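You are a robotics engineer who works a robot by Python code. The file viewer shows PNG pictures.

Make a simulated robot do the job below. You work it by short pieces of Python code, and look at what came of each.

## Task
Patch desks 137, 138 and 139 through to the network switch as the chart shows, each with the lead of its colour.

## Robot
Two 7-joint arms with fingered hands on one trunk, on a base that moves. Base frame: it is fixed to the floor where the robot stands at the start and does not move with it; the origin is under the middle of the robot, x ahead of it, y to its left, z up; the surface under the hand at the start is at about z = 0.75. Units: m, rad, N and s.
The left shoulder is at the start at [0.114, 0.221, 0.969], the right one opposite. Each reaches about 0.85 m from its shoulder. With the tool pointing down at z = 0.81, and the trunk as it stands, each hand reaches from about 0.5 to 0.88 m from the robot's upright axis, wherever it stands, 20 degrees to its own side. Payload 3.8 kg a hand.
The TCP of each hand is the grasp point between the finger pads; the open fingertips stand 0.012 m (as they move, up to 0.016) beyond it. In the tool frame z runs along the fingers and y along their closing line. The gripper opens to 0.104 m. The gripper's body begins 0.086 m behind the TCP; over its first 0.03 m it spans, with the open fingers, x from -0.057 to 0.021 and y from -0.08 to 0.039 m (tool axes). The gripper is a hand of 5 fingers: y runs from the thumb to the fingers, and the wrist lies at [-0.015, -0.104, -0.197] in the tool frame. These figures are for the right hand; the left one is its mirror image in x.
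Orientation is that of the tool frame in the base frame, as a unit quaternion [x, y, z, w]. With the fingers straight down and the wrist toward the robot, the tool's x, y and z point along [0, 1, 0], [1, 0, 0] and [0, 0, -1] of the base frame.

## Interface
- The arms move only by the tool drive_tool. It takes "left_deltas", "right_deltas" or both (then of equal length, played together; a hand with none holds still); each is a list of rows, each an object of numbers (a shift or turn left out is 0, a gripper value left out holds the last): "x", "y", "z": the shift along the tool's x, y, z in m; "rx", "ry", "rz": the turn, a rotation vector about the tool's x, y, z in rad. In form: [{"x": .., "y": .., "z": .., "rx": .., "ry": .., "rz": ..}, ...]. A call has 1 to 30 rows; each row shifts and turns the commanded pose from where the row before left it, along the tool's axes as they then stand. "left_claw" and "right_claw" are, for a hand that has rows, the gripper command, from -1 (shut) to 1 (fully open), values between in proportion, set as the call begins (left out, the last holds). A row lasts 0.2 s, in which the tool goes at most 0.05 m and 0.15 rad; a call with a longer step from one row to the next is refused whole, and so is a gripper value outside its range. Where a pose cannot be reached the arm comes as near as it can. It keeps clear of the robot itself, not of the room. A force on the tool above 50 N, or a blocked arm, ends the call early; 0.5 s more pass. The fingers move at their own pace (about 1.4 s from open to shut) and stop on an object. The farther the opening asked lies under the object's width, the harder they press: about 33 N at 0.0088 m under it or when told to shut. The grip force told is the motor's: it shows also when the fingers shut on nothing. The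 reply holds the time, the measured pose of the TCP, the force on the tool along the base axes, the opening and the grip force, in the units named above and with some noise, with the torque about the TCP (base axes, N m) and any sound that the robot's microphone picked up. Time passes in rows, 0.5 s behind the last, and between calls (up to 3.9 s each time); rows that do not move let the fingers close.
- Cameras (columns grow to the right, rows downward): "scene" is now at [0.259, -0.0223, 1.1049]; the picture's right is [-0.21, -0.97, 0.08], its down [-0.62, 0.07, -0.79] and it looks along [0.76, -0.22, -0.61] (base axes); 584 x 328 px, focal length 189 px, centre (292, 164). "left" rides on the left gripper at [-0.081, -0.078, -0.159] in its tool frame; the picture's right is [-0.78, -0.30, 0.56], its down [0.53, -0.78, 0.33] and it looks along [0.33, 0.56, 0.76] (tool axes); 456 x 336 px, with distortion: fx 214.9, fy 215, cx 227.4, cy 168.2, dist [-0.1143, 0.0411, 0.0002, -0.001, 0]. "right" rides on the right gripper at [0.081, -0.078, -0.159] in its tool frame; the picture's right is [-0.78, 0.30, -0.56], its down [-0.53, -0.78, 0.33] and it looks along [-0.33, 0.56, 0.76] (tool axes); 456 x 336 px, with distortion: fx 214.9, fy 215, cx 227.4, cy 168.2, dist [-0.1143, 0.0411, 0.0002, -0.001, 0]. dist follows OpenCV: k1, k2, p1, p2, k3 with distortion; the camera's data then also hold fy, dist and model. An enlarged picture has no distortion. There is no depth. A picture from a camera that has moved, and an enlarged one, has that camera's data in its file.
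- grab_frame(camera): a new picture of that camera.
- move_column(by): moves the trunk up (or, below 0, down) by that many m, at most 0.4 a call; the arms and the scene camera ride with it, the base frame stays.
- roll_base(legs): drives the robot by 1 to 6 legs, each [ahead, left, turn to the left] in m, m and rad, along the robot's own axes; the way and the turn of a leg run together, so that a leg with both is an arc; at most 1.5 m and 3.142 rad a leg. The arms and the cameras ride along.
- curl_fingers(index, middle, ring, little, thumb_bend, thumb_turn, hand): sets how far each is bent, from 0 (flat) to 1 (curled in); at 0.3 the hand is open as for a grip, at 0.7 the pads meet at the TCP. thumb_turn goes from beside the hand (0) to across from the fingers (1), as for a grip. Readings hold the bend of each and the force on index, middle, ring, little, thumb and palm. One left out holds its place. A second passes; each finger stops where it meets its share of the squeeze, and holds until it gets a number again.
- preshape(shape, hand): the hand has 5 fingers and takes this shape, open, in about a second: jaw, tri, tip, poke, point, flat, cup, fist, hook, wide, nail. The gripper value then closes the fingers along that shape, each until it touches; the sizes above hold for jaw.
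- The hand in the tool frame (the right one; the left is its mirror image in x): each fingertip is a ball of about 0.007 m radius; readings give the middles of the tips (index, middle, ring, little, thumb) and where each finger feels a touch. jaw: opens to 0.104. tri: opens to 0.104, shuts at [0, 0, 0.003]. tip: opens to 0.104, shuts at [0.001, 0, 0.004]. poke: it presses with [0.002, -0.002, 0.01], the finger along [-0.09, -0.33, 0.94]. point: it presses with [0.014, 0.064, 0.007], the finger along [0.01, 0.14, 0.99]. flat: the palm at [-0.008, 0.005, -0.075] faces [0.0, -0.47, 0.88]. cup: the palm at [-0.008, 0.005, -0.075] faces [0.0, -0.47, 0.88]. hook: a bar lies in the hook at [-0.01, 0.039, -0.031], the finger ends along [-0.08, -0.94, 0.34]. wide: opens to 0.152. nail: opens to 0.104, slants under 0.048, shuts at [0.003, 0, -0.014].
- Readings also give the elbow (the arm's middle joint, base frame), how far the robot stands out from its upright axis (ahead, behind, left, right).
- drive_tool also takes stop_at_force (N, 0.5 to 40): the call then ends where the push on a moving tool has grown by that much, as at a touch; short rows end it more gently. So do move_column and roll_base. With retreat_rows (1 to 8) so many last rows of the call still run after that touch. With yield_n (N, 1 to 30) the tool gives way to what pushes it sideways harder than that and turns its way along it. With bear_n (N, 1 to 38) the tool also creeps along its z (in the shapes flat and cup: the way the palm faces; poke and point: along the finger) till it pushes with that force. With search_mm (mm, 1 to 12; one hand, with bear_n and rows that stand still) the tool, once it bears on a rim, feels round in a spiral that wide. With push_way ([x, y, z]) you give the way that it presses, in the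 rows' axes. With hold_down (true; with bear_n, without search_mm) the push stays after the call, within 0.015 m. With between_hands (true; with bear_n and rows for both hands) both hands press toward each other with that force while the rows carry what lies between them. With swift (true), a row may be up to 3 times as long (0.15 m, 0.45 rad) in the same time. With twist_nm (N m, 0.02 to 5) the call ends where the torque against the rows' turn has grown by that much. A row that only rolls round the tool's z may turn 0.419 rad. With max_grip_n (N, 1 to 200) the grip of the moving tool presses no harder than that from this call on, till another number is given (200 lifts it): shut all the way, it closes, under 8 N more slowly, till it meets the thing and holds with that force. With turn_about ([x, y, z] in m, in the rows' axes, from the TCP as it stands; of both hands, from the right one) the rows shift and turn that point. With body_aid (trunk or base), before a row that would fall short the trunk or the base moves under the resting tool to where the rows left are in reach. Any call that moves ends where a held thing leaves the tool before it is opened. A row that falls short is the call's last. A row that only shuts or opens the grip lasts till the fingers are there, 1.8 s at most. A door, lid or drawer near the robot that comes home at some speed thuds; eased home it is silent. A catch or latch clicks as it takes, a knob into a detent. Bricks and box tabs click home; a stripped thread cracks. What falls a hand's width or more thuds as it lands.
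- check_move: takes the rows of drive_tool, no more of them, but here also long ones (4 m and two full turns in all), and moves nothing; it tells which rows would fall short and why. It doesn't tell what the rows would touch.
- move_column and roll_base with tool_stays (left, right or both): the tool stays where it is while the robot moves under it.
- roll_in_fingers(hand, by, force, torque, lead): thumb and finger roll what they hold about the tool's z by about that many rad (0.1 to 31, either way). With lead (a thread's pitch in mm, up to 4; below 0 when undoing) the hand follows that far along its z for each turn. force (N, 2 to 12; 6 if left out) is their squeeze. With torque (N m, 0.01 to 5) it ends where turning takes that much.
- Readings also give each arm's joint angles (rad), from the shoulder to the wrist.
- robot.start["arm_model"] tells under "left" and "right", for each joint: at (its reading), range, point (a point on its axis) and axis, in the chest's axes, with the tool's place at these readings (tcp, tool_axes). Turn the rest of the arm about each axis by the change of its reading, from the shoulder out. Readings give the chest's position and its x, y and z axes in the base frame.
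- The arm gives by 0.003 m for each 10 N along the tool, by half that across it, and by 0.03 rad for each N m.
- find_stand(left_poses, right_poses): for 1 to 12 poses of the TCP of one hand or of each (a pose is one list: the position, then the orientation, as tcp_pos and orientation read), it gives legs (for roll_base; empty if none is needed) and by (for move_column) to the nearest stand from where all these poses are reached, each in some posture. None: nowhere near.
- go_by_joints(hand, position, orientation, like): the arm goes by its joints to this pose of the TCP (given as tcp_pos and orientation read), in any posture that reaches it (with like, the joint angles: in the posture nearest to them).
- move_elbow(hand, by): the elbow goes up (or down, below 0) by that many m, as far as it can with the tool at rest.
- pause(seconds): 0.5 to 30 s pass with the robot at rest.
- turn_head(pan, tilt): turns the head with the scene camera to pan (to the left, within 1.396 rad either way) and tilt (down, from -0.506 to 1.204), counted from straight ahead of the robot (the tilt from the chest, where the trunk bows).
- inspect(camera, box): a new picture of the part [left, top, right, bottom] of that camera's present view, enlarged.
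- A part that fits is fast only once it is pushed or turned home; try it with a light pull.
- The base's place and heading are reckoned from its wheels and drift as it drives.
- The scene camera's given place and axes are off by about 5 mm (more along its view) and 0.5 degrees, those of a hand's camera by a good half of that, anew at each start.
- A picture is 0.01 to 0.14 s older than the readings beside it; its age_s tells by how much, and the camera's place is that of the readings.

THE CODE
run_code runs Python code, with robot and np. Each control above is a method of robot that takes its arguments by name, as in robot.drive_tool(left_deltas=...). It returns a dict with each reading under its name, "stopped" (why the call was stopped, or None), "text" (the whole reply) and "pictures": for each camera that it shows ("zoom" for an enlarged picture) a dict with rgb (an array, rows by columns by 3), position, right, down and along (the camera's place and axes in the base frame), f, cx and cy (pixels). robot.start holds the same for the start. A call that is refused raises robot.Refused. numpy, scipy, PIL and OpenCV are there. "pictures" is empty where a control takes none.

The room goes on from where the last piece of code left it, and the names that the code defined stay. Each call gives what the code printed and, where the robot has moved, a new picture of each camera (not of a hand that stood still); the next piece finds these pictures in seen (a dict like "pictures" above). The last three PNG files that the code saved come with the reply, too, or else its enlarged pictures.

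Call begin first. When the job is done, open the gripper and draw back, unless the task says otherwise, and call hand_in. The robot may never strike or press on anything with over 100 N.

Request:
begin()

```text
The code runs in /workdir/runs/start0.
time: 0.0
left_tcp_pos: [0.5681, 0.1455, 1.1981]
left_orientation: [0.708, 0.707, 0.0, 0.001]
left_wrist_force: [0.5, -0.9, 0.1]
left_moment: [0.02, -0.01, -0.01]
left_width: 0.1036
left_gripper_force: 0.0
left_shape: jaw
left_bend: [0.3, 0.3, 0.3, 0.3, 0.3, 0.97]
left_finger forces: [0.0, 0.0, 0.1, 0.0, 0.0, 0.0]
left_fingertips: [[-0.0055, 0.0583, 0.0029], [0.0107, 0.0582, 0.0042], [0.0276, 0.0602, -0.0006], [0.0437, 0.0566, -0.0196], [0.0002, -0.0585, 0.0019]]
left_joint angles: [2.534, 0.419, -1.03, 1.14, 1.285, -2.011, 0.642]
left_elbow: [0.3348, 0.317, 1.1339]
right_tcp_pos: [0.4092, -0.2087, 1.155]
right_orientation: [0.707, 0.707, -0.001, 0.0]
right_wrist_force: [-0.6, -0.3, -0.2]
right_moment: [-0.01, 0.0, -0.01]
right_width: 0.1035
right_gripper_force: 0.1
right_shape: jaw
right_bend: [0.3, 0.3, 0.3, 0.3, 0.3, 0.97]
right_finger forces: [0.0, 0.1, 0.1, 0.1, 0.0, 0.0]
right_fingertips: [[0.0064, 0.0578, 0.0035], [-0.0112, 0.0582, 0.0042], [-0.0283, 0.0589, -0.0001], [-0.0426, 0.057, -0.0188], [0.0003, -0.0592, 0.0016]]
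right_joint angles: [2.789, 0.956, -1.243, 1.817, -1.323, 2.011, -2.206]
right_elbow: [0.2318, -0.4446, 1.1196]
trunk travel left (down, up): [-0.075, 0.381]
robot x, y, heading: [-0.0018, -0.0017, -0.001]
stands out: [0.644, 0.316, 0.396, 0.518]
chest position: [0.076, 0.0015, 0.9834]
chest axes: [[0.9295, 0.0, -0.3689], [0.0, 1.0, 0.0], [0.3689, 0.0, 0.9295]]
head pan, tilt: [-0.232, 0.295]
at 0 s; pictures: scene, right, left
```

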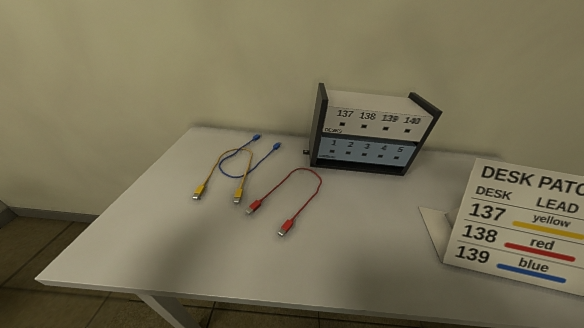

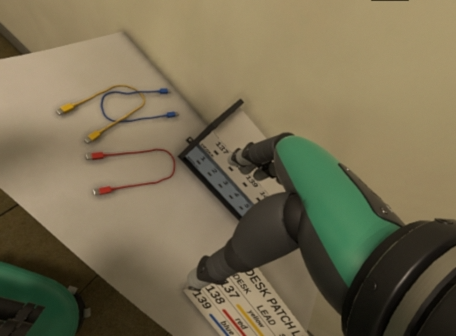

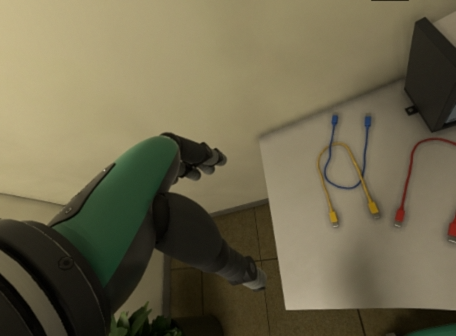

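```python
import numpy as np, cv2
from PIL import Image
print(robot.start.keys())
for k,v in robot.start['pictures'].items():
    print(k,{a:b for a,b in v.items() if a!='rgb'})
print(robot.start['arm_model'])
r=robot.inspect(camera='scene',box=[295,75,450,185])
r=robot.inspect(camera='scene',box=[175,120,335,245])
print(r['text'])
print({a:b for a,b in r['pictures']['zoom'].items() if a!='rgb'}, r['pictures']['zoom']['rgb'].shape)
```

```text
dict_keys(['stopped', 'text', 'time', 'left_tcp_pos', 'left_orientation', 'left_wrist_force', 'left_moment', 'left_width', 'left_gripper_force', 'left_shape', 'left_bend', 'left_finger forces', 'left_fingertips', 'left_joint angles', 'left_elbow', 'right_tcp_pos', 'right_orientation', 'right_wrist_force', 'right_moment', 'right_width', 'right_gripper_force', 'right_shape', 'right_bend', 'right_finger forces', 'right_fingertips', 'right_joint angles', 'right_elbow', 'trunk travel left (down, up)', 'robot x, y, heading', 'stands out', 'chest position', 'chest axes', 'head pan, tilt', 'pictures', 'arm_model'])
scene {'position': array([ 0.259 , -0.0223,  1.1049]), 'right': array([-0.2131, -0.9734,  0.0846]), 'down': array([-0.6156,  0.0666, -0.7853]), 'along': array([ 0.7587, -0.2194, -0.6134]), 'f': 188.8, 'cx': 292.0, 'cy': 164.0, 'age_s': 0.025}
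right {'position': array([ 0.3312, -0.1292,  1.3169]), 'right': array([ 0.2955, -0.776 ,  0.5572]), 'down': array([-0.7764, -0.5349, -0.3331]), 'along': array([ 0.5566, -0.3343, -0.7606]), 'f': 214.9, 'cx': 227.4, 'cy': 168.2, 'fy': 215.0, 'dist': array([-0.1143,  0.0411,  0.0002, -0.001 ,  0.    ]), 'model': 'radial', 'age_s': 0.04}
left {'position': array([0.4902, 0.0635, 1.3574]), 'right': array([-0.2962, -0.7753, -0.5579]), 'down': array([-0.7764,  0.5357, -0.3322]), 'along': array([ 0.5563,  0.3348, -0.7605]), 'f': 214.9, 'cx': 227.4, 'cy': 168.2, 'fy': 215.0, 'dist': array([-0.1143,  0.0411,  0.0002, -0.001 ,  0.    ]), 'model': 'radial', 'age_s': 0.044}
{'left': {'at': [2.53387, 0.41818, -1.02974, 1.1397, 1.28404, -2.0101, 0.64211], 'range': [[-1.15192, 2.96706], [-0.40143, 2.56563], [-2.56563, 2.56563], [0.03491, 2.51327], [-2.86234, 2.86234], [-2.00713, 2.00713], [-3.00197, 3.00197]], 'point': [[0.0396, 0.1521, 0.0001], [0.0396, 0.2211, 0.0001], [0.0853, 0.2567, 0.0659], [0.1852, 0.3165, 0.2364], [0.2035, 0.2803, 0.3376], [0.2066, 0.1594, 0.525], [0.2536, 0.1594, 0.4964]], 'axis': [[0.0, -1.0, 0.0], [-0.8212, 0.0, 0.5707], [-0.5215, -0.406, -0.7504], [0.8232, -0.4707, -0.3174], [-0.0141, 0.5419, -0.8403], [-0.3116, -0.8009, -0.5113], [-0.8539, 0.0, 0.5204]], 'slides': [False, False, False, False, False, False, False], 'tcp': [0.3765, 0.1444, 0.3802], 'tool_axes': [[-0.0001, 1.0, -0.0002], [0.9295, 0.0002, 0.3688], [0.3688, -0.0001, -0.9295]]}, 'right': {'at': [2.78921, 0.95627, -1.24233, 1.81671, -1.32296, 2.00992, -2.20662], 'range': [[-1.15192, 2.96706], [-0.40143, 2.56563], [-2.56563, 2.56563], [0.03491, 2.51327], [-2.86234, 2.86234], [-2.00713, 2.00713], [-3.00197, 3.00197]], 'point': [[0.0396, -0.1521, 0.0002], [0.0396, -0.2211, 0.0002], [0.057, -0.2927, 0.0476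], [0.0966, -0.4435, 0.183], [0.0932, -0.3866, 0.2759], [0.0746, -0.2242, 0.4276], [0.1216, -0.2242, 0.399]], 'axis': [[0.0, -1.0, 0.0], [0.9387, 0.0, -0.3448], [0.1988, -0.817, 0.5412], [-0.9794, -0.186, 0.079], [-0.0834, 0.7282, 0.6803], [-0.4186, 0.5939, -0.6871], [0.854, 0.0, -0.5203]], 'slides': [False, False, False, False, False, False, False], 'tcp': [0.2445, -0.2092, 0.2828], 'tool_axes': [[0.0, 1.0, 0.0], [0.9295, 0.0001, 0.3689], [0.3689, 0.0, -0.9295]]}}
2.62 times; it has an f, cx and cy of its own
{'position': array([ 0.259 , -0.0223,  1.1049]), 'right': array([-0.2131, -0.9734,  0.0846]), 'down': array([-0.6156,  0.0666, -0.7853]), 'along': array([ 0.7587, -0.2194, -0.6134]), 'f': 495.5, 'cx': 389.1, 'cy': 115.5, 'age_s': 0.025} (328, 584, 3)
at 0 s; pictures: 002_zoom.png, 003_zoom.png
```

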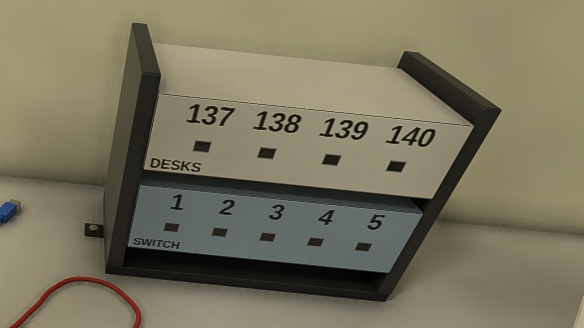

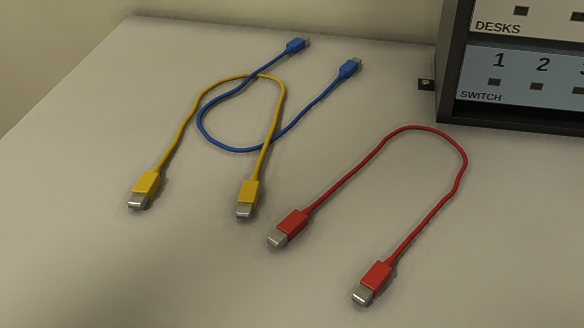

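```python
r=robot.turn_head(pan=-0.85,tilt=0.3)
print(r['text'])
r=robot.inspect(camera='scene',box=[160,50,520,290])
```

```text
time: 1.4
left_tcp_pos: [0.568, 0.1455, 1.1982]
left_orientation: [0.708, 0.707, 0.0, 0.001]
left_wrist_force: [0.4, -0.5, -0.3]
left_moment: [0.02, 0.01, -0.02]
left_width: 0.1036
left_gripper_force: 0.0
left_shape: jaw
left_bend: [0.3, 0.3, 0.3, 0.3, 0.3, 0.97]
left_finger forces: [0.1, 0.1, 0.0, 0.0, 0.0, 0.0]
left_fingertips: [[-0.0055, 0.0583, 0.0029], [0.0107, 0.0582, 0.0042], [0.0276, 0.0602, -0.0006], [0.0437, 0.0566, -0.0196], [0.0002, -0.0585, 0.0019]]
left_joint angles: [2.534, 0.419, -1.03, 1.14, 1.285, -2.011, 0.642]
left_elbow: [0.3348, 0.317, 1.1339]
right_tcp_pos: [0.4092, -0.2087, 1.155]
right_orientation: [0.707, 0.707, -0.001, 0.0]
right_wrist_force: [0.6, -0.1, -0.1]
right_moment: [0.0, 0.0, 0.01]
right_width: 0.1035
right_gripper_force: 0.0
right_shape: jaw
right_bend: [0.3, 0.3, 0.3, 0.3, 0.3, 0.97]
right_finger forces: [0.0, 0.1, 0.0, 0.1, 0.1, 0.1]
right_fingertips: [[0.0064, 0.0578, 0.0035], [-0.0112, 0.0582, 0.0042], [-0.0283, 0.0589, -0.0001], [-0.0426, 0.057, -0.0188], [0.0003, -0.0592, 0.0016]]
right_joint angles: [2.789, 0.956, -1.243, 1.817, -1.323, 2.011, -2.206]
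right_elbow: [0.2318, -0.4446, 1.1196]
trunk travel left (down, up): [-0.075, 0.381]
robot x, y, heading: [-0.0018, -0.0017, -0.001]
stands out: [0.644, 0.316, 0.396, 0.518]
chest position: [0.076, 0.0015, 0.9834]
chest axes: [[0.9295, 0.0, -0.3689], [0.0, 1.0, 0.0], [0.3689, 0.0, 0.9295]]
head pan, tilt: [-0.848, 0.302]
at 1 s; pictures: scene, 005_zoom.png
```

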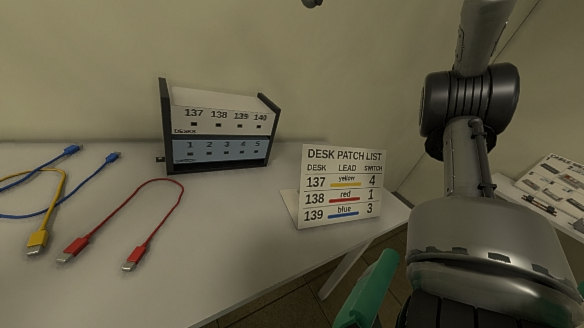

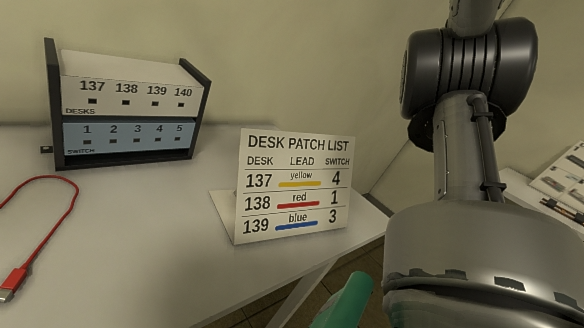

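```python
P={}
r=robot.inspect(camera='scene',box=[275,135,405,235]); P['chart']=r['pictures']['zoom']
r=robot.inspect(camera='scene',box=[165,95,275,175]); P['rack1']=r['pictures']['zoom']
r=robot.inspect(camera='scene',box=[10,210,160,290]); P['plugs1']=r['pictures']['zoom']
```

```text
at 1 s; pictures: 007_zoom.png, 008_zoom.png, 009_zoom.png
```

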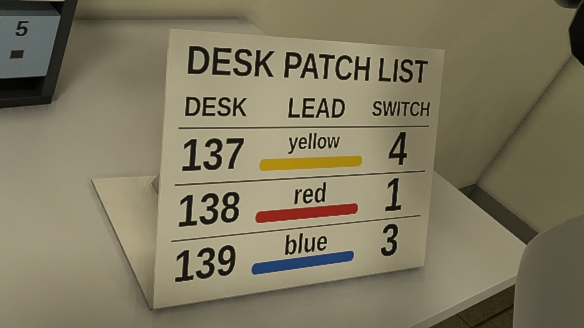

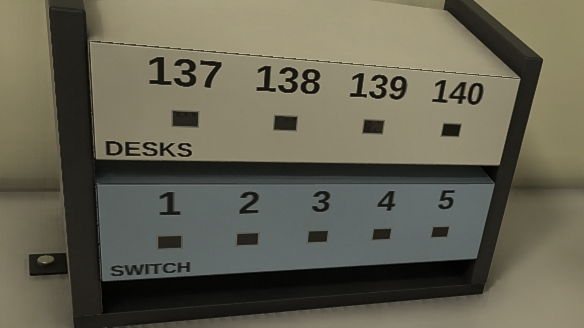

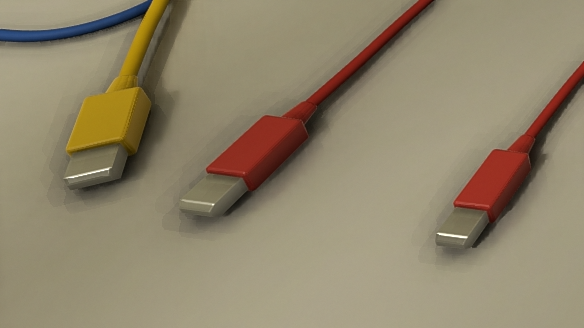

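```python
from scipy.spatial.transform import Rotation as Rot
from scipy.optimize import least_squares
np.set_printoptions(precision=4,suppress=True,linewidth=150)
def ray(p,u,v):
    if 'dist' in p and p.get('dist') is not None:
        K=np.array([[p['f'],0,p['cx']],[0,p.get('fy',p['f']),p['cy']],[0,0,1]])
        x,y=cv2.undistortPoints(np.array([[[u,v]]],float),K,np.array(p['dist']))[0,0]
    else:
        x=(u-p['cx'])/p['f']; y=(v-p['cy'])/p['f']
    d=x*np.array(p['right'])+y*np.array(p['down'])+np.array(p['along'])
    return np.array(p['position']),d/np.linalg.norm(d)
def onz(p,u,v,z):
    o,d=ray(p,u,v); return o+d*(z-o[2])/d[2]
def onplane(p,u,v,p0,n):
    o,d=ray(p,u,v); return o+d*np.dot(p0-o,n)/np.dot(d,n)
def proj(p,X):
    X=np.atleast_2d(X)-np.array(p['position'])
    x=X@p['right'];y=X@p['down'];z=X@p['along']
    x=x/z;y=y/z
    if 'dist' in p and p.get('dist') is not None:
        k1,k2,p1,p2,k3=p['dist'];r2=x*x+y*y
        s=1+k1*r2+k2*r2*r2
        x,y=x*s+2*p1*x*y+p2*(r2+2*x*x), y*s+p1*(r2+2*y*y)+2*p2*x*y
    return np.stack([p['cx']+p['f']*x,p['cy']+p.get('fy',p['f'])*y],1).squeeze()
def tri(*obs):
    A=np.zeros((3,3));b=np.zeros(3);rs=[]
    for p,u,v in obs:
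        o,d=ray(p,u,v);M=np.eye(3)-np.outer(d,d);A+=M;b+=M@o;rs.append((o,M))
    X=np.linalg.solve(A,b)
    return X,[round(float(np.linalg.norm(M@(X-o))),4) for o,M in rs]
def zoom(cam,box):
    return robot.inspect(camera=cam,box=[int(b) for b in box])['pictures']['zoom']
P['r0']=zoom('right',[160,110,290,230])
P['r1']=zoom('right',[45,70,195,205])
P['l0']=zoom('left',[305,100,455,250])
```

```text
at 1 s; pictures: 010_zoom.png, 011_zoom.png, 012_zoom.png
```

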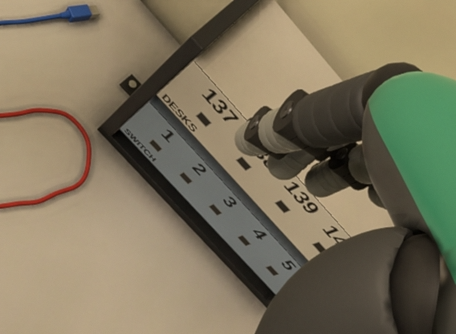

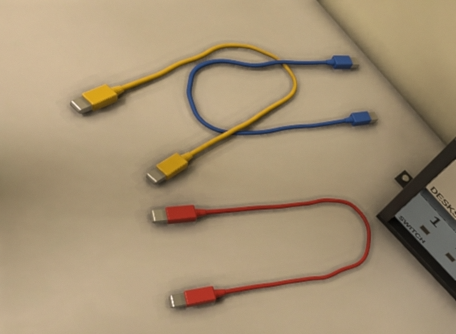

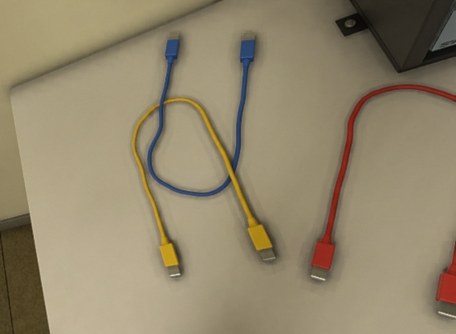

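```python
a={'137':(185,119),'138':(285,123),'139':(373,127),'140':(451,130),'1':(170,242),'2':(247,239),'3':(317,236),'4':(381,234),'5':(439,232)}
b={'137':(204,119),'138':(244,163),'139':(283,207),'140':(319,247),'1':(155,146),'2':(186,178),'3':(216,209),'4':(245,240),'5':(273,270)}
for k in a: print(k,*tri((P['rack1'],*a[k]),(P['r0'],*b[k])))
for n,p1,p2 in [('y1',(100,97),(169,255)),('y2',(173,165),(260,237)),('r1',(182,213),(323,254)),('b1',(342,62),(172,47)),('b2',(360,119),(247,50))]:
    print(n,*tri((P['r1'],*p1),(P['l0'],*p2)))
s0=robot.start['pictures']['scene']
for uv in [(190,127),(36,280),(312,166),(404,176),(474,158),(443,263),(419,207)]:
    print(uv,onz(s0,*uv,0.75))
```

```text
137 [ 0.6595 -0.2654  0.8988] [0.0035, 0.0035]
138 [ 0.6438 -0.3191  0.8993] [0.0038, 0.0038]
139 [ 0.6272 -0.3729  0.9   ] [0.0046, 0.0046]
140 [ 0.6109 -0.4247  0.9011] [0.0039, 0.0039]
1 [ 0.6577 -0.2562  0.8167] [0.0033, 0.0033]
2 [ 0.6467 -0.3009  0.8159] [0.0038, 0.0038]
3 [ 0.6352 -0.3454  0.8157] [0.0041, 0.0041]
4 [ 0.6228 -0.3901  0.8153] [0.0044, 0.0044]
5 [ 0.6103 -0.4341  0.8154] [0.0048, 0.0048]
y1 [0.6123 0.097  0.7526] [0.0023, 0.0023]
y2 [0.5872 0.0043 0.7556] [0.0022, 0.0022]
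r1 [ 0.547  -0.0327  0.7541] [0.0015, 0.0015]
b1 [ 0.8629 -0.0597  0.7459] [0.0014, 0.0014]
b2 [ 0.7984 -0.1233  0.7434] [0.0017, 0.0017]
(190, 127) [0.9576 0.1838 0.75  ]
(36, 280) [0.4552 0.3123 0.75  ]
(312, 166) [ 0.6816 -0.2087  0.75  ]
(404, 176) [ 0.6023 -0.4811  0.75  ]
(474, 158) [ 0.6601 -0.8344  0.75  ]
(443, 263) [ 0.3574 -0.3792  0.75  ]
(419, 207) [ 0.4883 -0.4369  0.75  ]
at 1 s; pictures: none, as the robot has not moved
```

```python
def zoomc(cam,u,v,k=6):
    W,H=(584,328) if cam=='scene' else (456,336)
    w,h=W/k,H/k
    l=min(max(u-w/2,0),W-w); t=min(max(v-h/2,0),H-h)
    return robot.inspect(camera=cam,box=[l,t,l+w,t+h])['pictures']['zoom']
def save(p,name,k=1):
    im=Image.fromarray(p['rgb'] if isinstance(p,dict) else p)
    if k!=1: im=im.resize((int(im.width*k),int(im.height*k)),Image.LANCZOS)
    im.save(name)
r=robot.turn_head(pan=-0.3,tilt=0.3)
S=r['pictures']['scene']
u,v=proj(S,[0.645,-0.29,0.858]); z1=zoomc('scene',u,v,6); save(z1,'a.png',2)
u,v=proj(S,[0.56,0.0,0.755]); z2=zoomc('scene',u,v,6); save(z2,'b.png',2)
u,v=proj(S,[0.73,-0.02,0.755]); z3=zoomc('scene',u,v,5); save(z3,'c.png',2)
```

```text
Traceback (most recent call last):
  File "code6", line 12, in <module>
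    S=r['pictures']['scene']
      ~~~~~~~~~~~~~^^^^^^^^^
KeyError: 'scene'
at 3 s; pictures: scene
```

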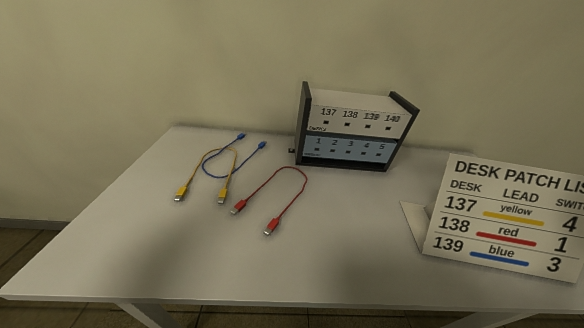

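```python
def frame(cam): return robot.grab_frame(camera=cam)['pictures'][cam]
S=frame('scene')
u,v=proj(S,[0.645,-0.29,0.858]); z1=zoomc('scene',u,v,6); save(z1,'a.png',2)
u,v=proj(S,[0.56,0.0,0.755]); z2=zoomc('scene',u,v,6); save(z2,'b.png',2)
u,v=proj(S,[0.73,-0.02,0.755]); z3=zoomc('scene',u,v,5); save(z3,'c.png',2)
```

```text
at 3 s; pictures: a.png, b.png, c.png
```

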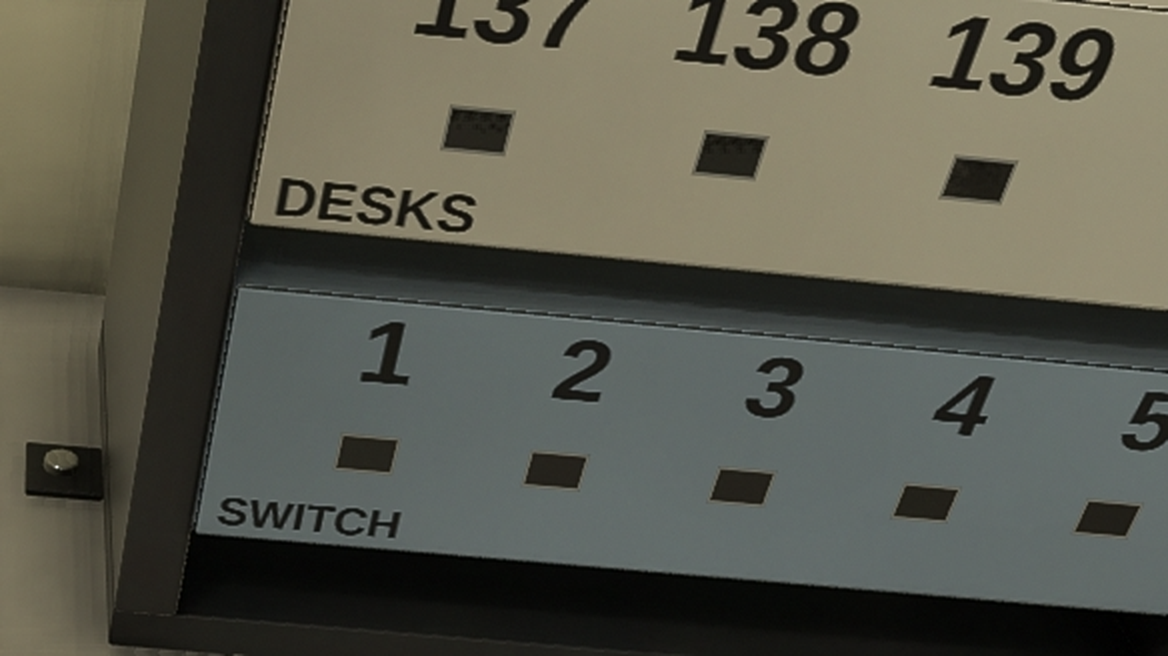

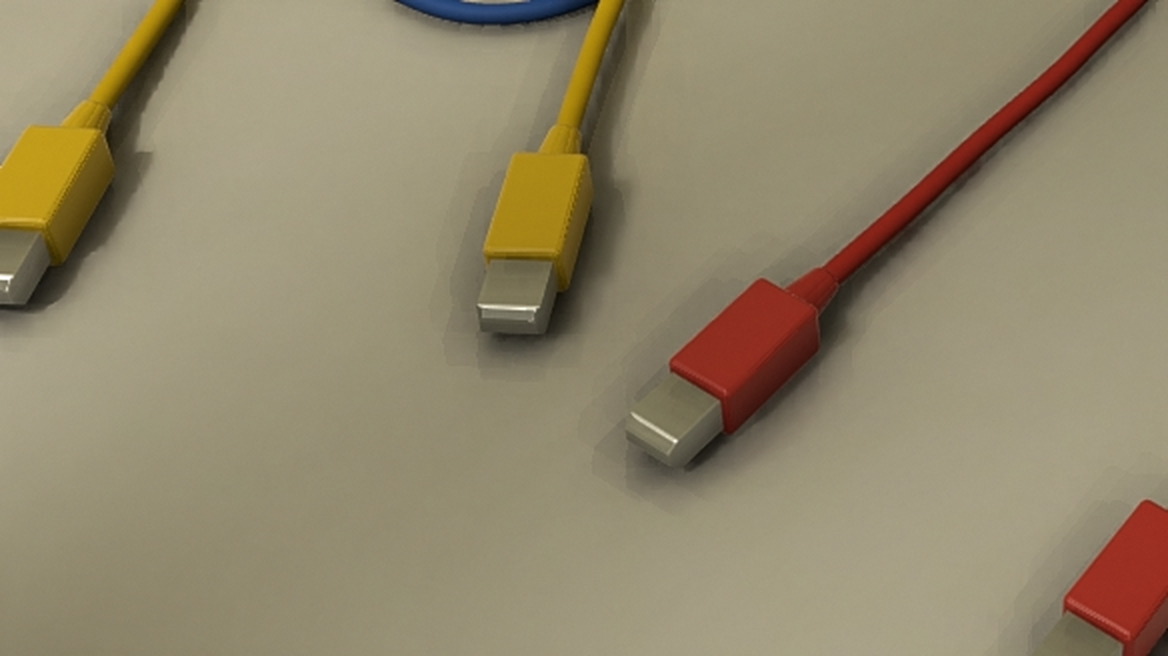

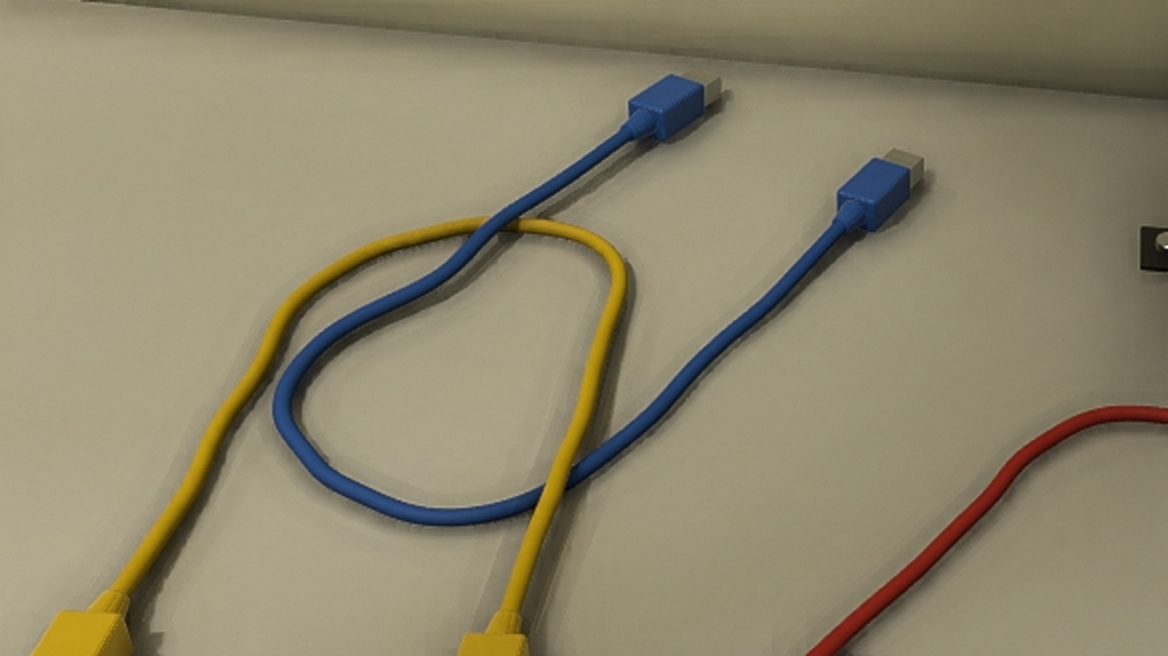

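```python
ims=[]
for sh in ['tip','tri','nail']:
    r=robot.preshape(shape=sh,hand='right')
    print(sh,'open',r['right_width'],r['right_bend'],r['right_fingertips'])
    for w in [0.03,0.016]:
        r=robot.drive_tool(right_deltas=[{}]*3,right_claw=w/0.104*2-1)
        print('   ',w,r['right_width'],r['right_bend'],r['right_fingertips'])
    ims.append(frame('right')['rgb'])
save(np.hstack(ims),'a.png')
```

```text
tip open 0.0977 [0.31, 0.9, 0.92, 0.93, 0.3, 0.97] [[0.0003, 0.0579, 0.0022], [-0.009, -0.0033, -0.0429], [-0.0253, -0.0079, -0.051], [-0.0367, -0.0096, -0.0563], [0.0003, -0.0592, 0.0016]]
    0.03 0.0279 [0.58, 0.93, 0.95, 0.96, 0.59, 1.0] [[-0.0001, 0.0222, 0.0036], [-0.0101, -0.0036, -0.0468], [-0.0249, -0.0074, -0.0552], [-0.0353, -0.0074, -0.0608], [0.0001, -0.0226, 0.0032]]
    0.016 0.0148 [0.63, 0.93, 0.95, 0.96, 0.64, 1.0] [[0.0004, 0.0144, 0.0046], [-0.0089, -0.0036, -0.0476], [-0.0245, -0.0065, -0.0562], [-0.0373, -0.0088, -0.0608], [-0.0002, -0.0167, 0.0027]]
tri open 0.0918 [0.31, 0.33, 0.95, 0.96, 0.37, 0.99] [[0.0091, 0.0579, 0.0026], [-0.0091, 0.0547, 0.0037], [-0.0245, -0.0065, -0.0562], [-0.0373, -0.0088, -0.0608], [0.0, -0.0586, 0.0007]]
    0.03 0.0281 [0.59, 0.59, 0.95, 0.96, 0.6, 1.0] [[0.0076, 0.0218, 0.0043], [-0.0094, 0.0213, 0.0038], [-0.0245, -0.0065, -0.0562], [-0.0362, -0.0088, -0.0623], [0.0003, -0.0233, 0.0033]]
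    0.016 0.0165 [0.64, 0.64, 0.95, 0.96, 0.64, 1.0] [[0.0081, 0.0157, 0.0038], [-0.008, 0.0151, 0.003], [-0.0244, -0.007, -0.055], [-0.0375, -0.0077, -0.0631], [0.0001, -0.0165, 0.0025]]
nail open 0.1021 [0.31, 0.92, 0.95, 0.96, 0.3, 0.98] [[-0.0003, 0.0574, 0.0024], [-0.0088, -0.004, -0.0462], [-0.0244, -0.007, -0.055], [-0.0375, -0.0077, -0.0631], [0.0004, -0.0576, 0.0016]]
    0.03 0.0296 [0.7, 0.93, 0.95, 0.96, 0.5, 1.0] [[0.0024, 0.022, -0.0139], [-0.0085, -0.0044, -0.0469], [-0.0244, -0.007, -0.055], [-0.0375, -0.0077, -0.0631], [0.0019, -0.0225, -0.0146]]
    0.016 0.016 [0.73, 0.93, 0.95, 0.96, 0.5, 1.0] [[0.0031, 0.0154, -0.0131], [-0.0085, -0.0044, -0.0469], [-0.0244, -0.007, -0.055], [-0.0363, -0.0076, -0.062], [0.0023, -0.0164, -0.0151]]
at 16 s; pictures: scene, right, a.png
```

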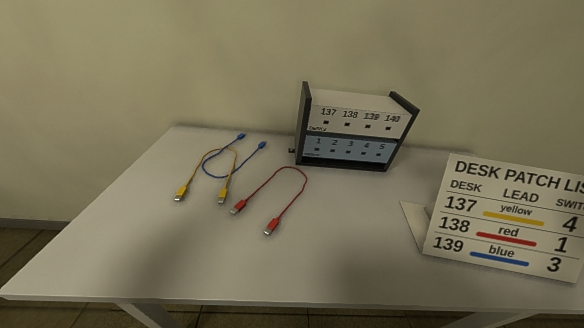

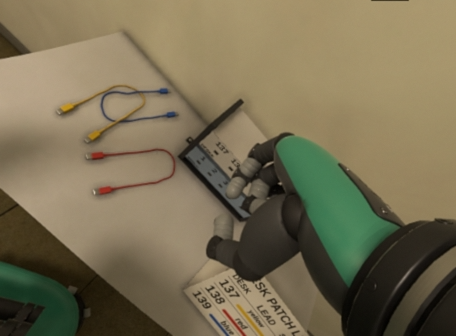

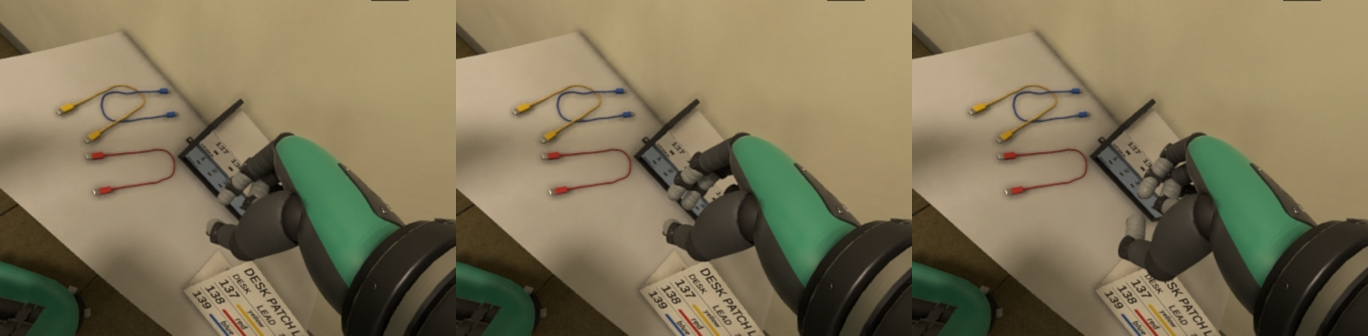

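```python
AM=robot.start['arm_model']
def rotm(a,t):
    x,y,z=a;K=np.array([[0,-z,y],[z,0,-x],[-y,x,0]]);return np.eye(3)+np.sin(t)*K+(1-np.cos(t))*K@K
MD={}
for h in AM:
    m=AM[h];ax=np.array(m['axis']);ax/=np.linalg.norm(ax,axis=1)[:,None]
    MD[h]=dict(at=np.array(m['at']),ax=ax,pt=np.array(m['point']),tcp=np.array(m['tcp']),R=Rot.from_matrix(np.array(m['tool_axes']).T).as_matrix(),rng=np.array(m['range']))
def fk(h,q,jac=False):
    m=MD[h];R=np.eye(3);t=np.zeros(3);pts=[];axs=[]
    for i in range(7):
        pts.append(R@m['pt'][i]+t);axs.append(R@m['ax'][i])
        Ri=rotm(m['ax'][i],q[i]-m['at'][i]);ti=m['pt'][i]-Ri@m['pt'][i]
        t=R@ti+t;R=R@Ri
    p=R@m['tcp']+t;Rt=R@m['R'];pts=np.array(pts);axs=np.array(axs)
    if jac:
        J=np.vstack([np.cross(axs,p-pts).T,axs.T]);return p,Rt,pts,J
    return p,Rt,pts
def ik(h,p,R,q0,it=60,center=0.15):
    m=MD[h];q=np.array(q0,float);lo,hi=m['rng'].T
    for i in range(it):
        pp,RR,pts,J=fk(h,q,True)
        e=np.r_[p-pp,0.3*Rot.from_matrix(R@RR.T).as_rotvec()];J=J.copy();J[3:]*=0.3
        Jp=J.T@np.linalg.inv(J@J.T+1e-4*np.eye(6))
        g=(1/np.maximum(q-lo,0.05)**2-1/np.maximum(hi-q,0.05)**2)*0.1
        g=(np.eye(7)-Jp@J)@g;g=np.clip(g,-center,center)*(i<it-10)
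        dq=Jp@e+g;n=np.abs(dq).max()
        if n>0.4:dq*=0.4/n
        q=np.clip(q+dq,lo,hi)
    pp,RR,pts=fk(h,q)
    err=np.linalg.norm(p-pp)+0.3*np.linalg.norm(Rot.from_matrix(R@RR.T).as_rotvec())
    return q,err,np.minimum(q-lo,hi-q).min(),pts
def graspR(hand,hd,th,roll=0):
    # hd: heading of the plug's nose; th: tilt of the fingers toward the nose
    n=np.array([np.cos(hd),np.sin(hd),0]);up=np.array([0,0,1.])
    z=np.sin(th)*n-np.cos(th)*up
    x=np.cos(th)*n+np.sin(th)*up
    if hand=='left':x=-x
    y=np.cross(z,x)
    return np.stack([x,y,z],1)
st=robot.pause(seconds=0.5)
def chest(st): return np.array(st['chest position']),np.array(st['chest axes']).T
cp,cR=chest(st)
p,R,pts=fk('right',st['right_joint angles']);print(cp+cR@p,st['right_tcp_pos'],(cR@pts.T).T+cp)
D=np.radians
r=robot.move_column(by=0.12);print(r['text'])
```

```text
[ 0.4076 -0.2078  1.1557] [0.4092, -0.2087, 1.155] [[ 0.1129 -0.1506  0.969 ]
 [ 0.1129 -0.2196  0.969 ]
 [ 0.1466 -0.2912  1.0066]
 [ 0.2334 -0.4419  1.1179]
 [ 0.2646 -0.385   1.2054]
 [ 0.3033 -0.2225  1.3531]
 [ 0.3364 -0.2226  1.3092]]
time: 18.4
left_tcp_pos: [0.5692, 0.1451, 1.3163]
left_orientation: [0.707, 0.707, -0.002, -0.002]
left_wrist_force: [0.0, 0.3, 0.0]
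left_moment: [-0.04, 0.01, 0.0]
left_width: 0.1036
left_gripper_force: 0.1
left_shape: jaw
left_bend: [0.3, 0.3, 0.3, 0.3, 0.3, 0.97]
left_finger forces: [0.0, 0.1, 0.0, 0.0, 0.1, 0.0]
left_fingertips: [[-0.0055, 0.0583, 0.0029], [0.0107, 0.0582, 0.0042], [0.0276, 0.0602, -0.0006], [0.0437, 0.0566, -0.0196], [0.0002, -0.0585, 0.0019]]
left_joint angles: [2.176, 0.283, -0.801, 1.0, 0.962, -2.009, 0.494]
left_elbow: [0.3169, 0.2817, 1.2488]
right_tcp_pos: [0.4105, -0.21, 1.275]
right_orientation: [0.707, 0.707, 0.0, 0.001]
right_wrist_force: [0.3, 0.1, 0.8]
right_moment: [0.01, 0.01, 0.01]
right_width: 0.0161
right_gripper_force: 0.1
right_shape: nail
right_bend: [0.73, 0.93, 0.95, 0.96, 0.5, 1.0]
right_finger forces: [0.0, 0.0, 0.1, 0.1, 0.0, 0.0]
right_fingertips: [[0.0031, 0.0154, -0.0131], [-0.0085, -0.0044, -0.0469], [-0.0244, -0.007, -0.055], [-0.0363, -0.0076, -0.062], [0.0023, -0.0164, -0.0151]]
right_joint angles: [2.334, 0.909, -1.08, 1.792, -1.511, 2.005, -2.255]
right_elbow: [0.2177, -0.4342, 1.2315]
trunk travel left (down, up): [-0.195, 0.261]
robot x, y, heading: [-0.0018, -0.0017, -0.001]
stands out: [0.645, 0.316, 0.361, 0.512]
chest position: [0.0224, 0.0001, 1.1196]
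chest axes: [[0.9833, 0.0, -0.1817], [0.0, 1.0, 0.0001], [0.1817, -0.0001, 0.9833]]
head pan, tilt: [-0.3, 0.3]
at 18 s; pictures: scene, right, left
```

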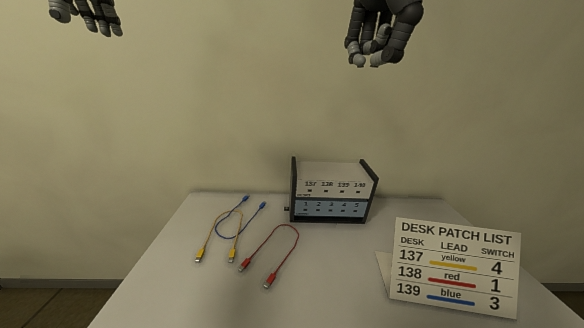

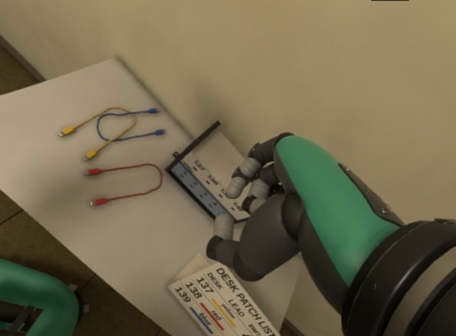

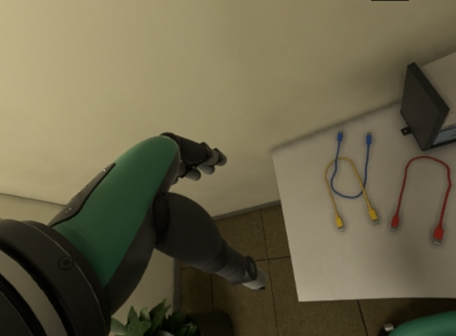

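```python
st=r
robot.turn_head(pan=-0.3,tilt=0.65)
S=frame('scene')
u,v=proj(S,[0.55,0.0,0.755]); z4=zoomc('scene',u,v,4); save(z4,'a.png',2)
u,v=proj(S,[0.75,-0.05,0.755]); z5=zoomc('scene',u,v,5); save(z5,'b.png',2)
u,v=proj(S,[0.645,-0.345,0.858]); z6=zoomc('scene',u,v,3.5); save(z6,'c.png',2)
```

```text
at 20 s; pictures: scene, a.png, b.png, c.png
```

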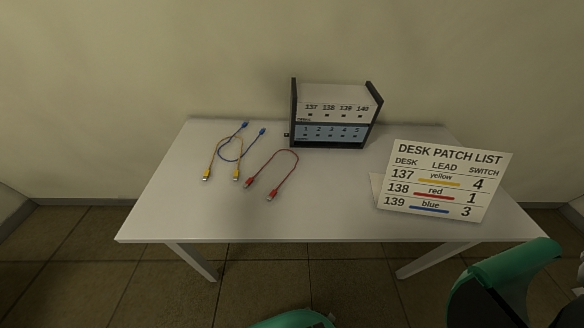

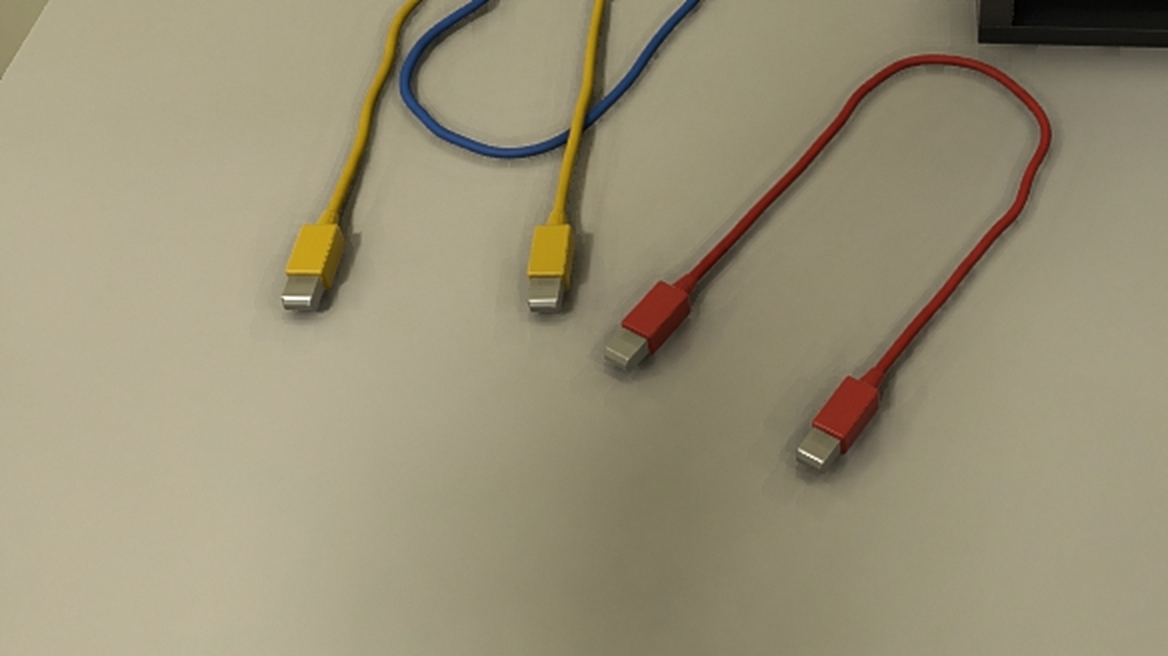

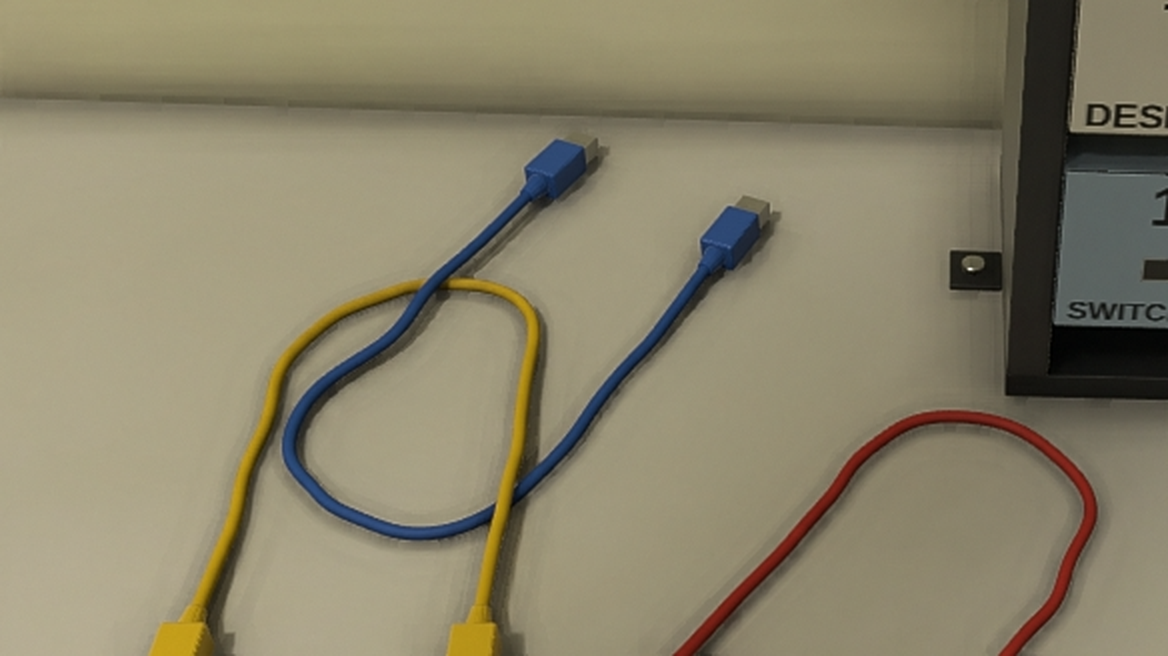

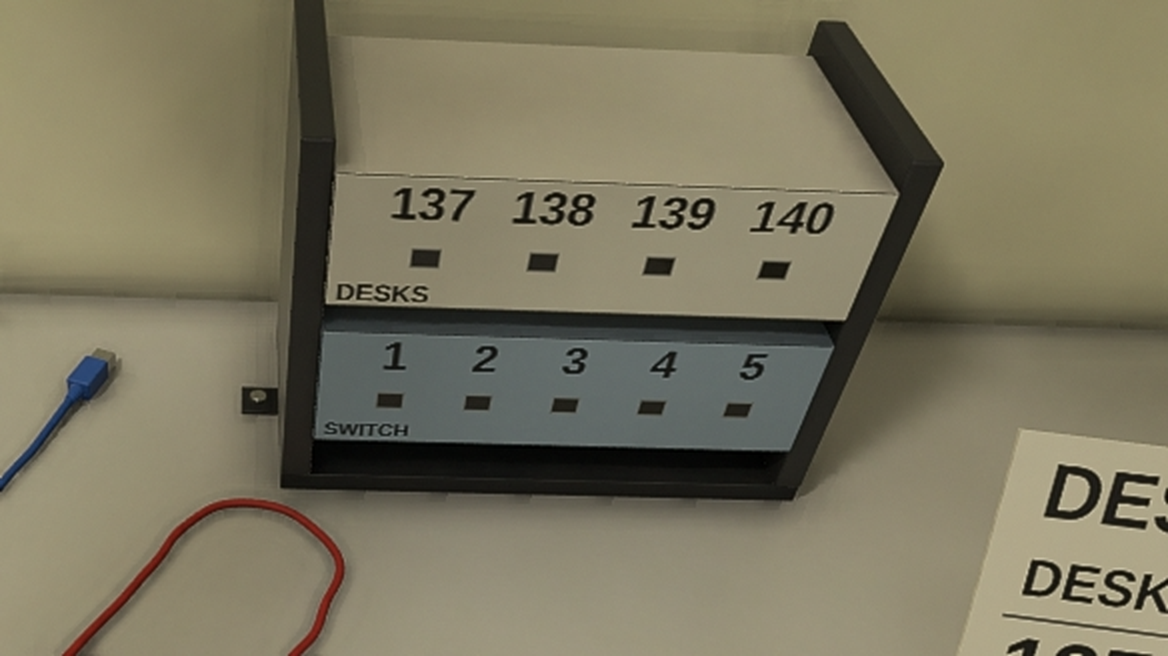

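```python
def h2(uv): return (uv[0]/2,uv[1]/2)
PL={}
for n,p,rear,front in [('y1',z4,(322,226),(305,272)),('y2',z4,(553,226),(546,274)),('r1',z4,(674,286),(637,327)),('r2',z4,(862,380),(828,428)),('b1',z5,(538,172),(570,142)),('b2',z5,(715,240),(745,210))]:
    a=onz(p,*h2(rear),0.763);b=onz(p,*h2(front),0.763);d=b-a
    PL[n]=((a+b)/2,np.arctan2(d[1],d[0]));print(n,(a+b)/2,np.degrees(PL[n][1]),np.linalg.norm(d))
print('table',[onz(S,*uv,0.75) for uv in [(189,117),(114,239),(545,242),(440,126)]])
print('rack foot',onz(z6,*h2((281,488)),0.75),onz(z6,*h2((794,499)),0.75))
a=onz(z6,*h2((281,488)),0.75);b=onz(z6,*h2((794,499)),0.75);t=(b-a)/np.linalg.norm(b-a);n=np.array([-t[1],t[0],0]);print(n,np.degrees(np.arctan2(n[1],n[0])))
for k,uv in {'topL':(301,140),'topR':(943,163),'panelTL':(338,173),'panelTR':(896,193),'137':(426,258),'140':(774,270),'1':(390,401),'5':(737,410)}.items(): print(k,onplane(z6,*h2(uv),a,n))
print('chart',[onz(S,*uv,0.75) for uv in [(377,208),(481,223),(370,173)]])
print(tri((S,394,139),(s0,475,158)),tri((S,394,139),(P['chart'],170,30)),tri((S,513,154),(P['chart'],444,50)),tri((S,481,223),(P['chart'],424,266)),tri((S,377,208),(P['chart'],153,309)))
```

```text
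y1 [0.6104 0.0985 0.763 ] 164.51170402466826 0.024120514135339315
y2 [0.5868 0.0083 0.763 ] 168.18129657676963 0.025428192076441963
r1 [ 0.5473 -0.0288  0.763 ] 134.7245277546736 0.02378141093944513
r2 [ 0.4834 -0.0905  0.763 ] 136.04331066407397 0.024809259908783843
b1 [ 0.8543 -0.0527  0.763 ] -40.17730460914896 0.024334817368833146
b2 [ 0.7918 -0.1158  0.763 ] -42.5452439723058 0.023081812528579524
table [array([0.9743, 0.1743, 0.75  ]), array([0.4581, 0.3176, 0.75  ]), array([ 0.1406, -0.7805,  0.75  ]), array([ 0.6574, -0.9342,  0.75  ])]
rack foot [ 0.6796 -0.2014  0.75  ] [ 0.6027 -0.4817  0.75  ]
[ 0.9644 -0.2645  0.    ] -15.336355598391481
topL [ 0.6797 -0.2011  0.9556]
topR [ 0.6028 -0.4815  0.9558]
panelTL [ 0.6751 -0.2179  0.9404]
panelTR [ 0.6069 -0.4663  0.9403]
137 [ 0.6631 -0.2614  0.8983]
140 [ 0.6185 -0.4243  0.8978]
1 [ 0.6653 -0.2535  0.8125]
5 [ 0.6164 -0.4317  0.8123]
chart [array([ 0.3582, -0.381 ,  0.75  ]), array([ 0.2333, -0.6541,  0.75  ]), array([ 0.4854, -0.4387,  0.75  ])]
(array([ 0.4523, -0.4155,  0.9342]), [0.0005, 0.0005]) (array([ 0.4458, -0.4085,  0.9398]), [0.0016, 0.0016]) (array([ 0.3275, -0.6875,  0.9352]), [0.0006, 0.0006]) (array([ 0.2331, -0.6508,  0.7528]), [0.0003, 0.0003]) (array([ 0.3584, -0.3815,  0.7492]), [0.0002, 0.0002])
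at 20 s; pictures: none, as the robot has not moved
```

```python
HD=D(-15.3);N=np.array([np.cos(HD),np.sin(HD),0]);LFT=np.array([-N[1],N[0],0]);UP=np.array([0,0,1.])
PORT={'137':np.array([0.6631,-0.2614,0.898]),'140':np.array([0.6185,-0.4243,0.898]),'1':np.array([0.6653,-0.2535,0.8125]),'5':np.array([0.6164,-0.4317,0.8125])}
for i,k in enumerate(['138','139']):PORT[k]=PORT['137']+(PORT['140']-PORT['137'])*(i+1)/3
for i,k in enumerate('234'):PORT[k]=PORT['1']+(PORT['5']-PORT['1'])*(i+1)/4
cp,cR=chest(st)
rng=np.random.default_rng(0)
def best(h,p,R,cp,cR,n=6,seeds=None):
    pc=cR.T@(p-cp);Rc=cR.T@R;out=[]
    lo,hi=MD[h]['rng'].T
    for i in range(n):
        q0=np.array([1.0,0.6,-0.6,1.3,0,0,0])+rng.uniform(-1,1,7)*np.array([.5,.5,.5,.5,2.5,1.8,2.8])
        q,e,m,pts=ik(h,pc,Rc,np.clip(q0,lo,hi),it=45)
        if e<0.002: out.append((m,q,(cR@pts.T).T+cp))
    out.sort(key=lambda x:-x[0]);return out
import time;t0=time.time()
TH=D(28)
T={k:(PL[k][0],graspR('right',PL[k][1],TH)) for k in PL}
for k in ['1','4','137','139']:T[k]=(PORT[k]-0.02*N,graspR('right',HD,TH))
for bx,by,bh in [(0,0,0),(0,0,-0.4),(0.06,0.15,-0.3),(0.06,0.15,-0.7),(0.12,0.3,-0.7)]:
    Rb=rotm([0,0,1],bh);c2=Rb@cp+np.array([bx,by,0]);R2=Rb@cR
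    s=''
    for k,(p,R) in T.items():
        o=best('right',p,R,c2,R2,4)
        s+=' %s:%s'%(k,'%.2f'%o[0][0] if o else '--')
    print(bx,by,bh,s)
print(time.time()-t0)
```

```text
0 0 0  y1:-- y2:-- r1:0.95 r2:0.86 b1:-- b2:-- 1:0.41 4:0.36 137:0.18 139:0.36
0 0 -0.4  y1:-- y2:-- r1:0.28 r2:0.63 b1:-- b2:-- 1:-- 4:0.40 137:0.16 139:0.49
0.06 0.15 -0.3  y1:-- y2:-- r1:0.84 r2:0.81 b1:-- b2:-- 1:0.34 4:0.53 137:0.25 139:0.55
0.06 0.15 -0.7  y1:-- y2:-- r1:0.07 r2:-- b1:-- b2:-- 1:-- 4:0.28 137:0.13 139:0.36
0.12 0.3 -0.7  y1:-- y2:-- r1:0.45 r2:0.50 b1:-- b2:-- 1:0.44 4:-- 137:0.51 139:0.53
2.6963772773742676
at 20 s; pictures: none, as the robot has not moved
```

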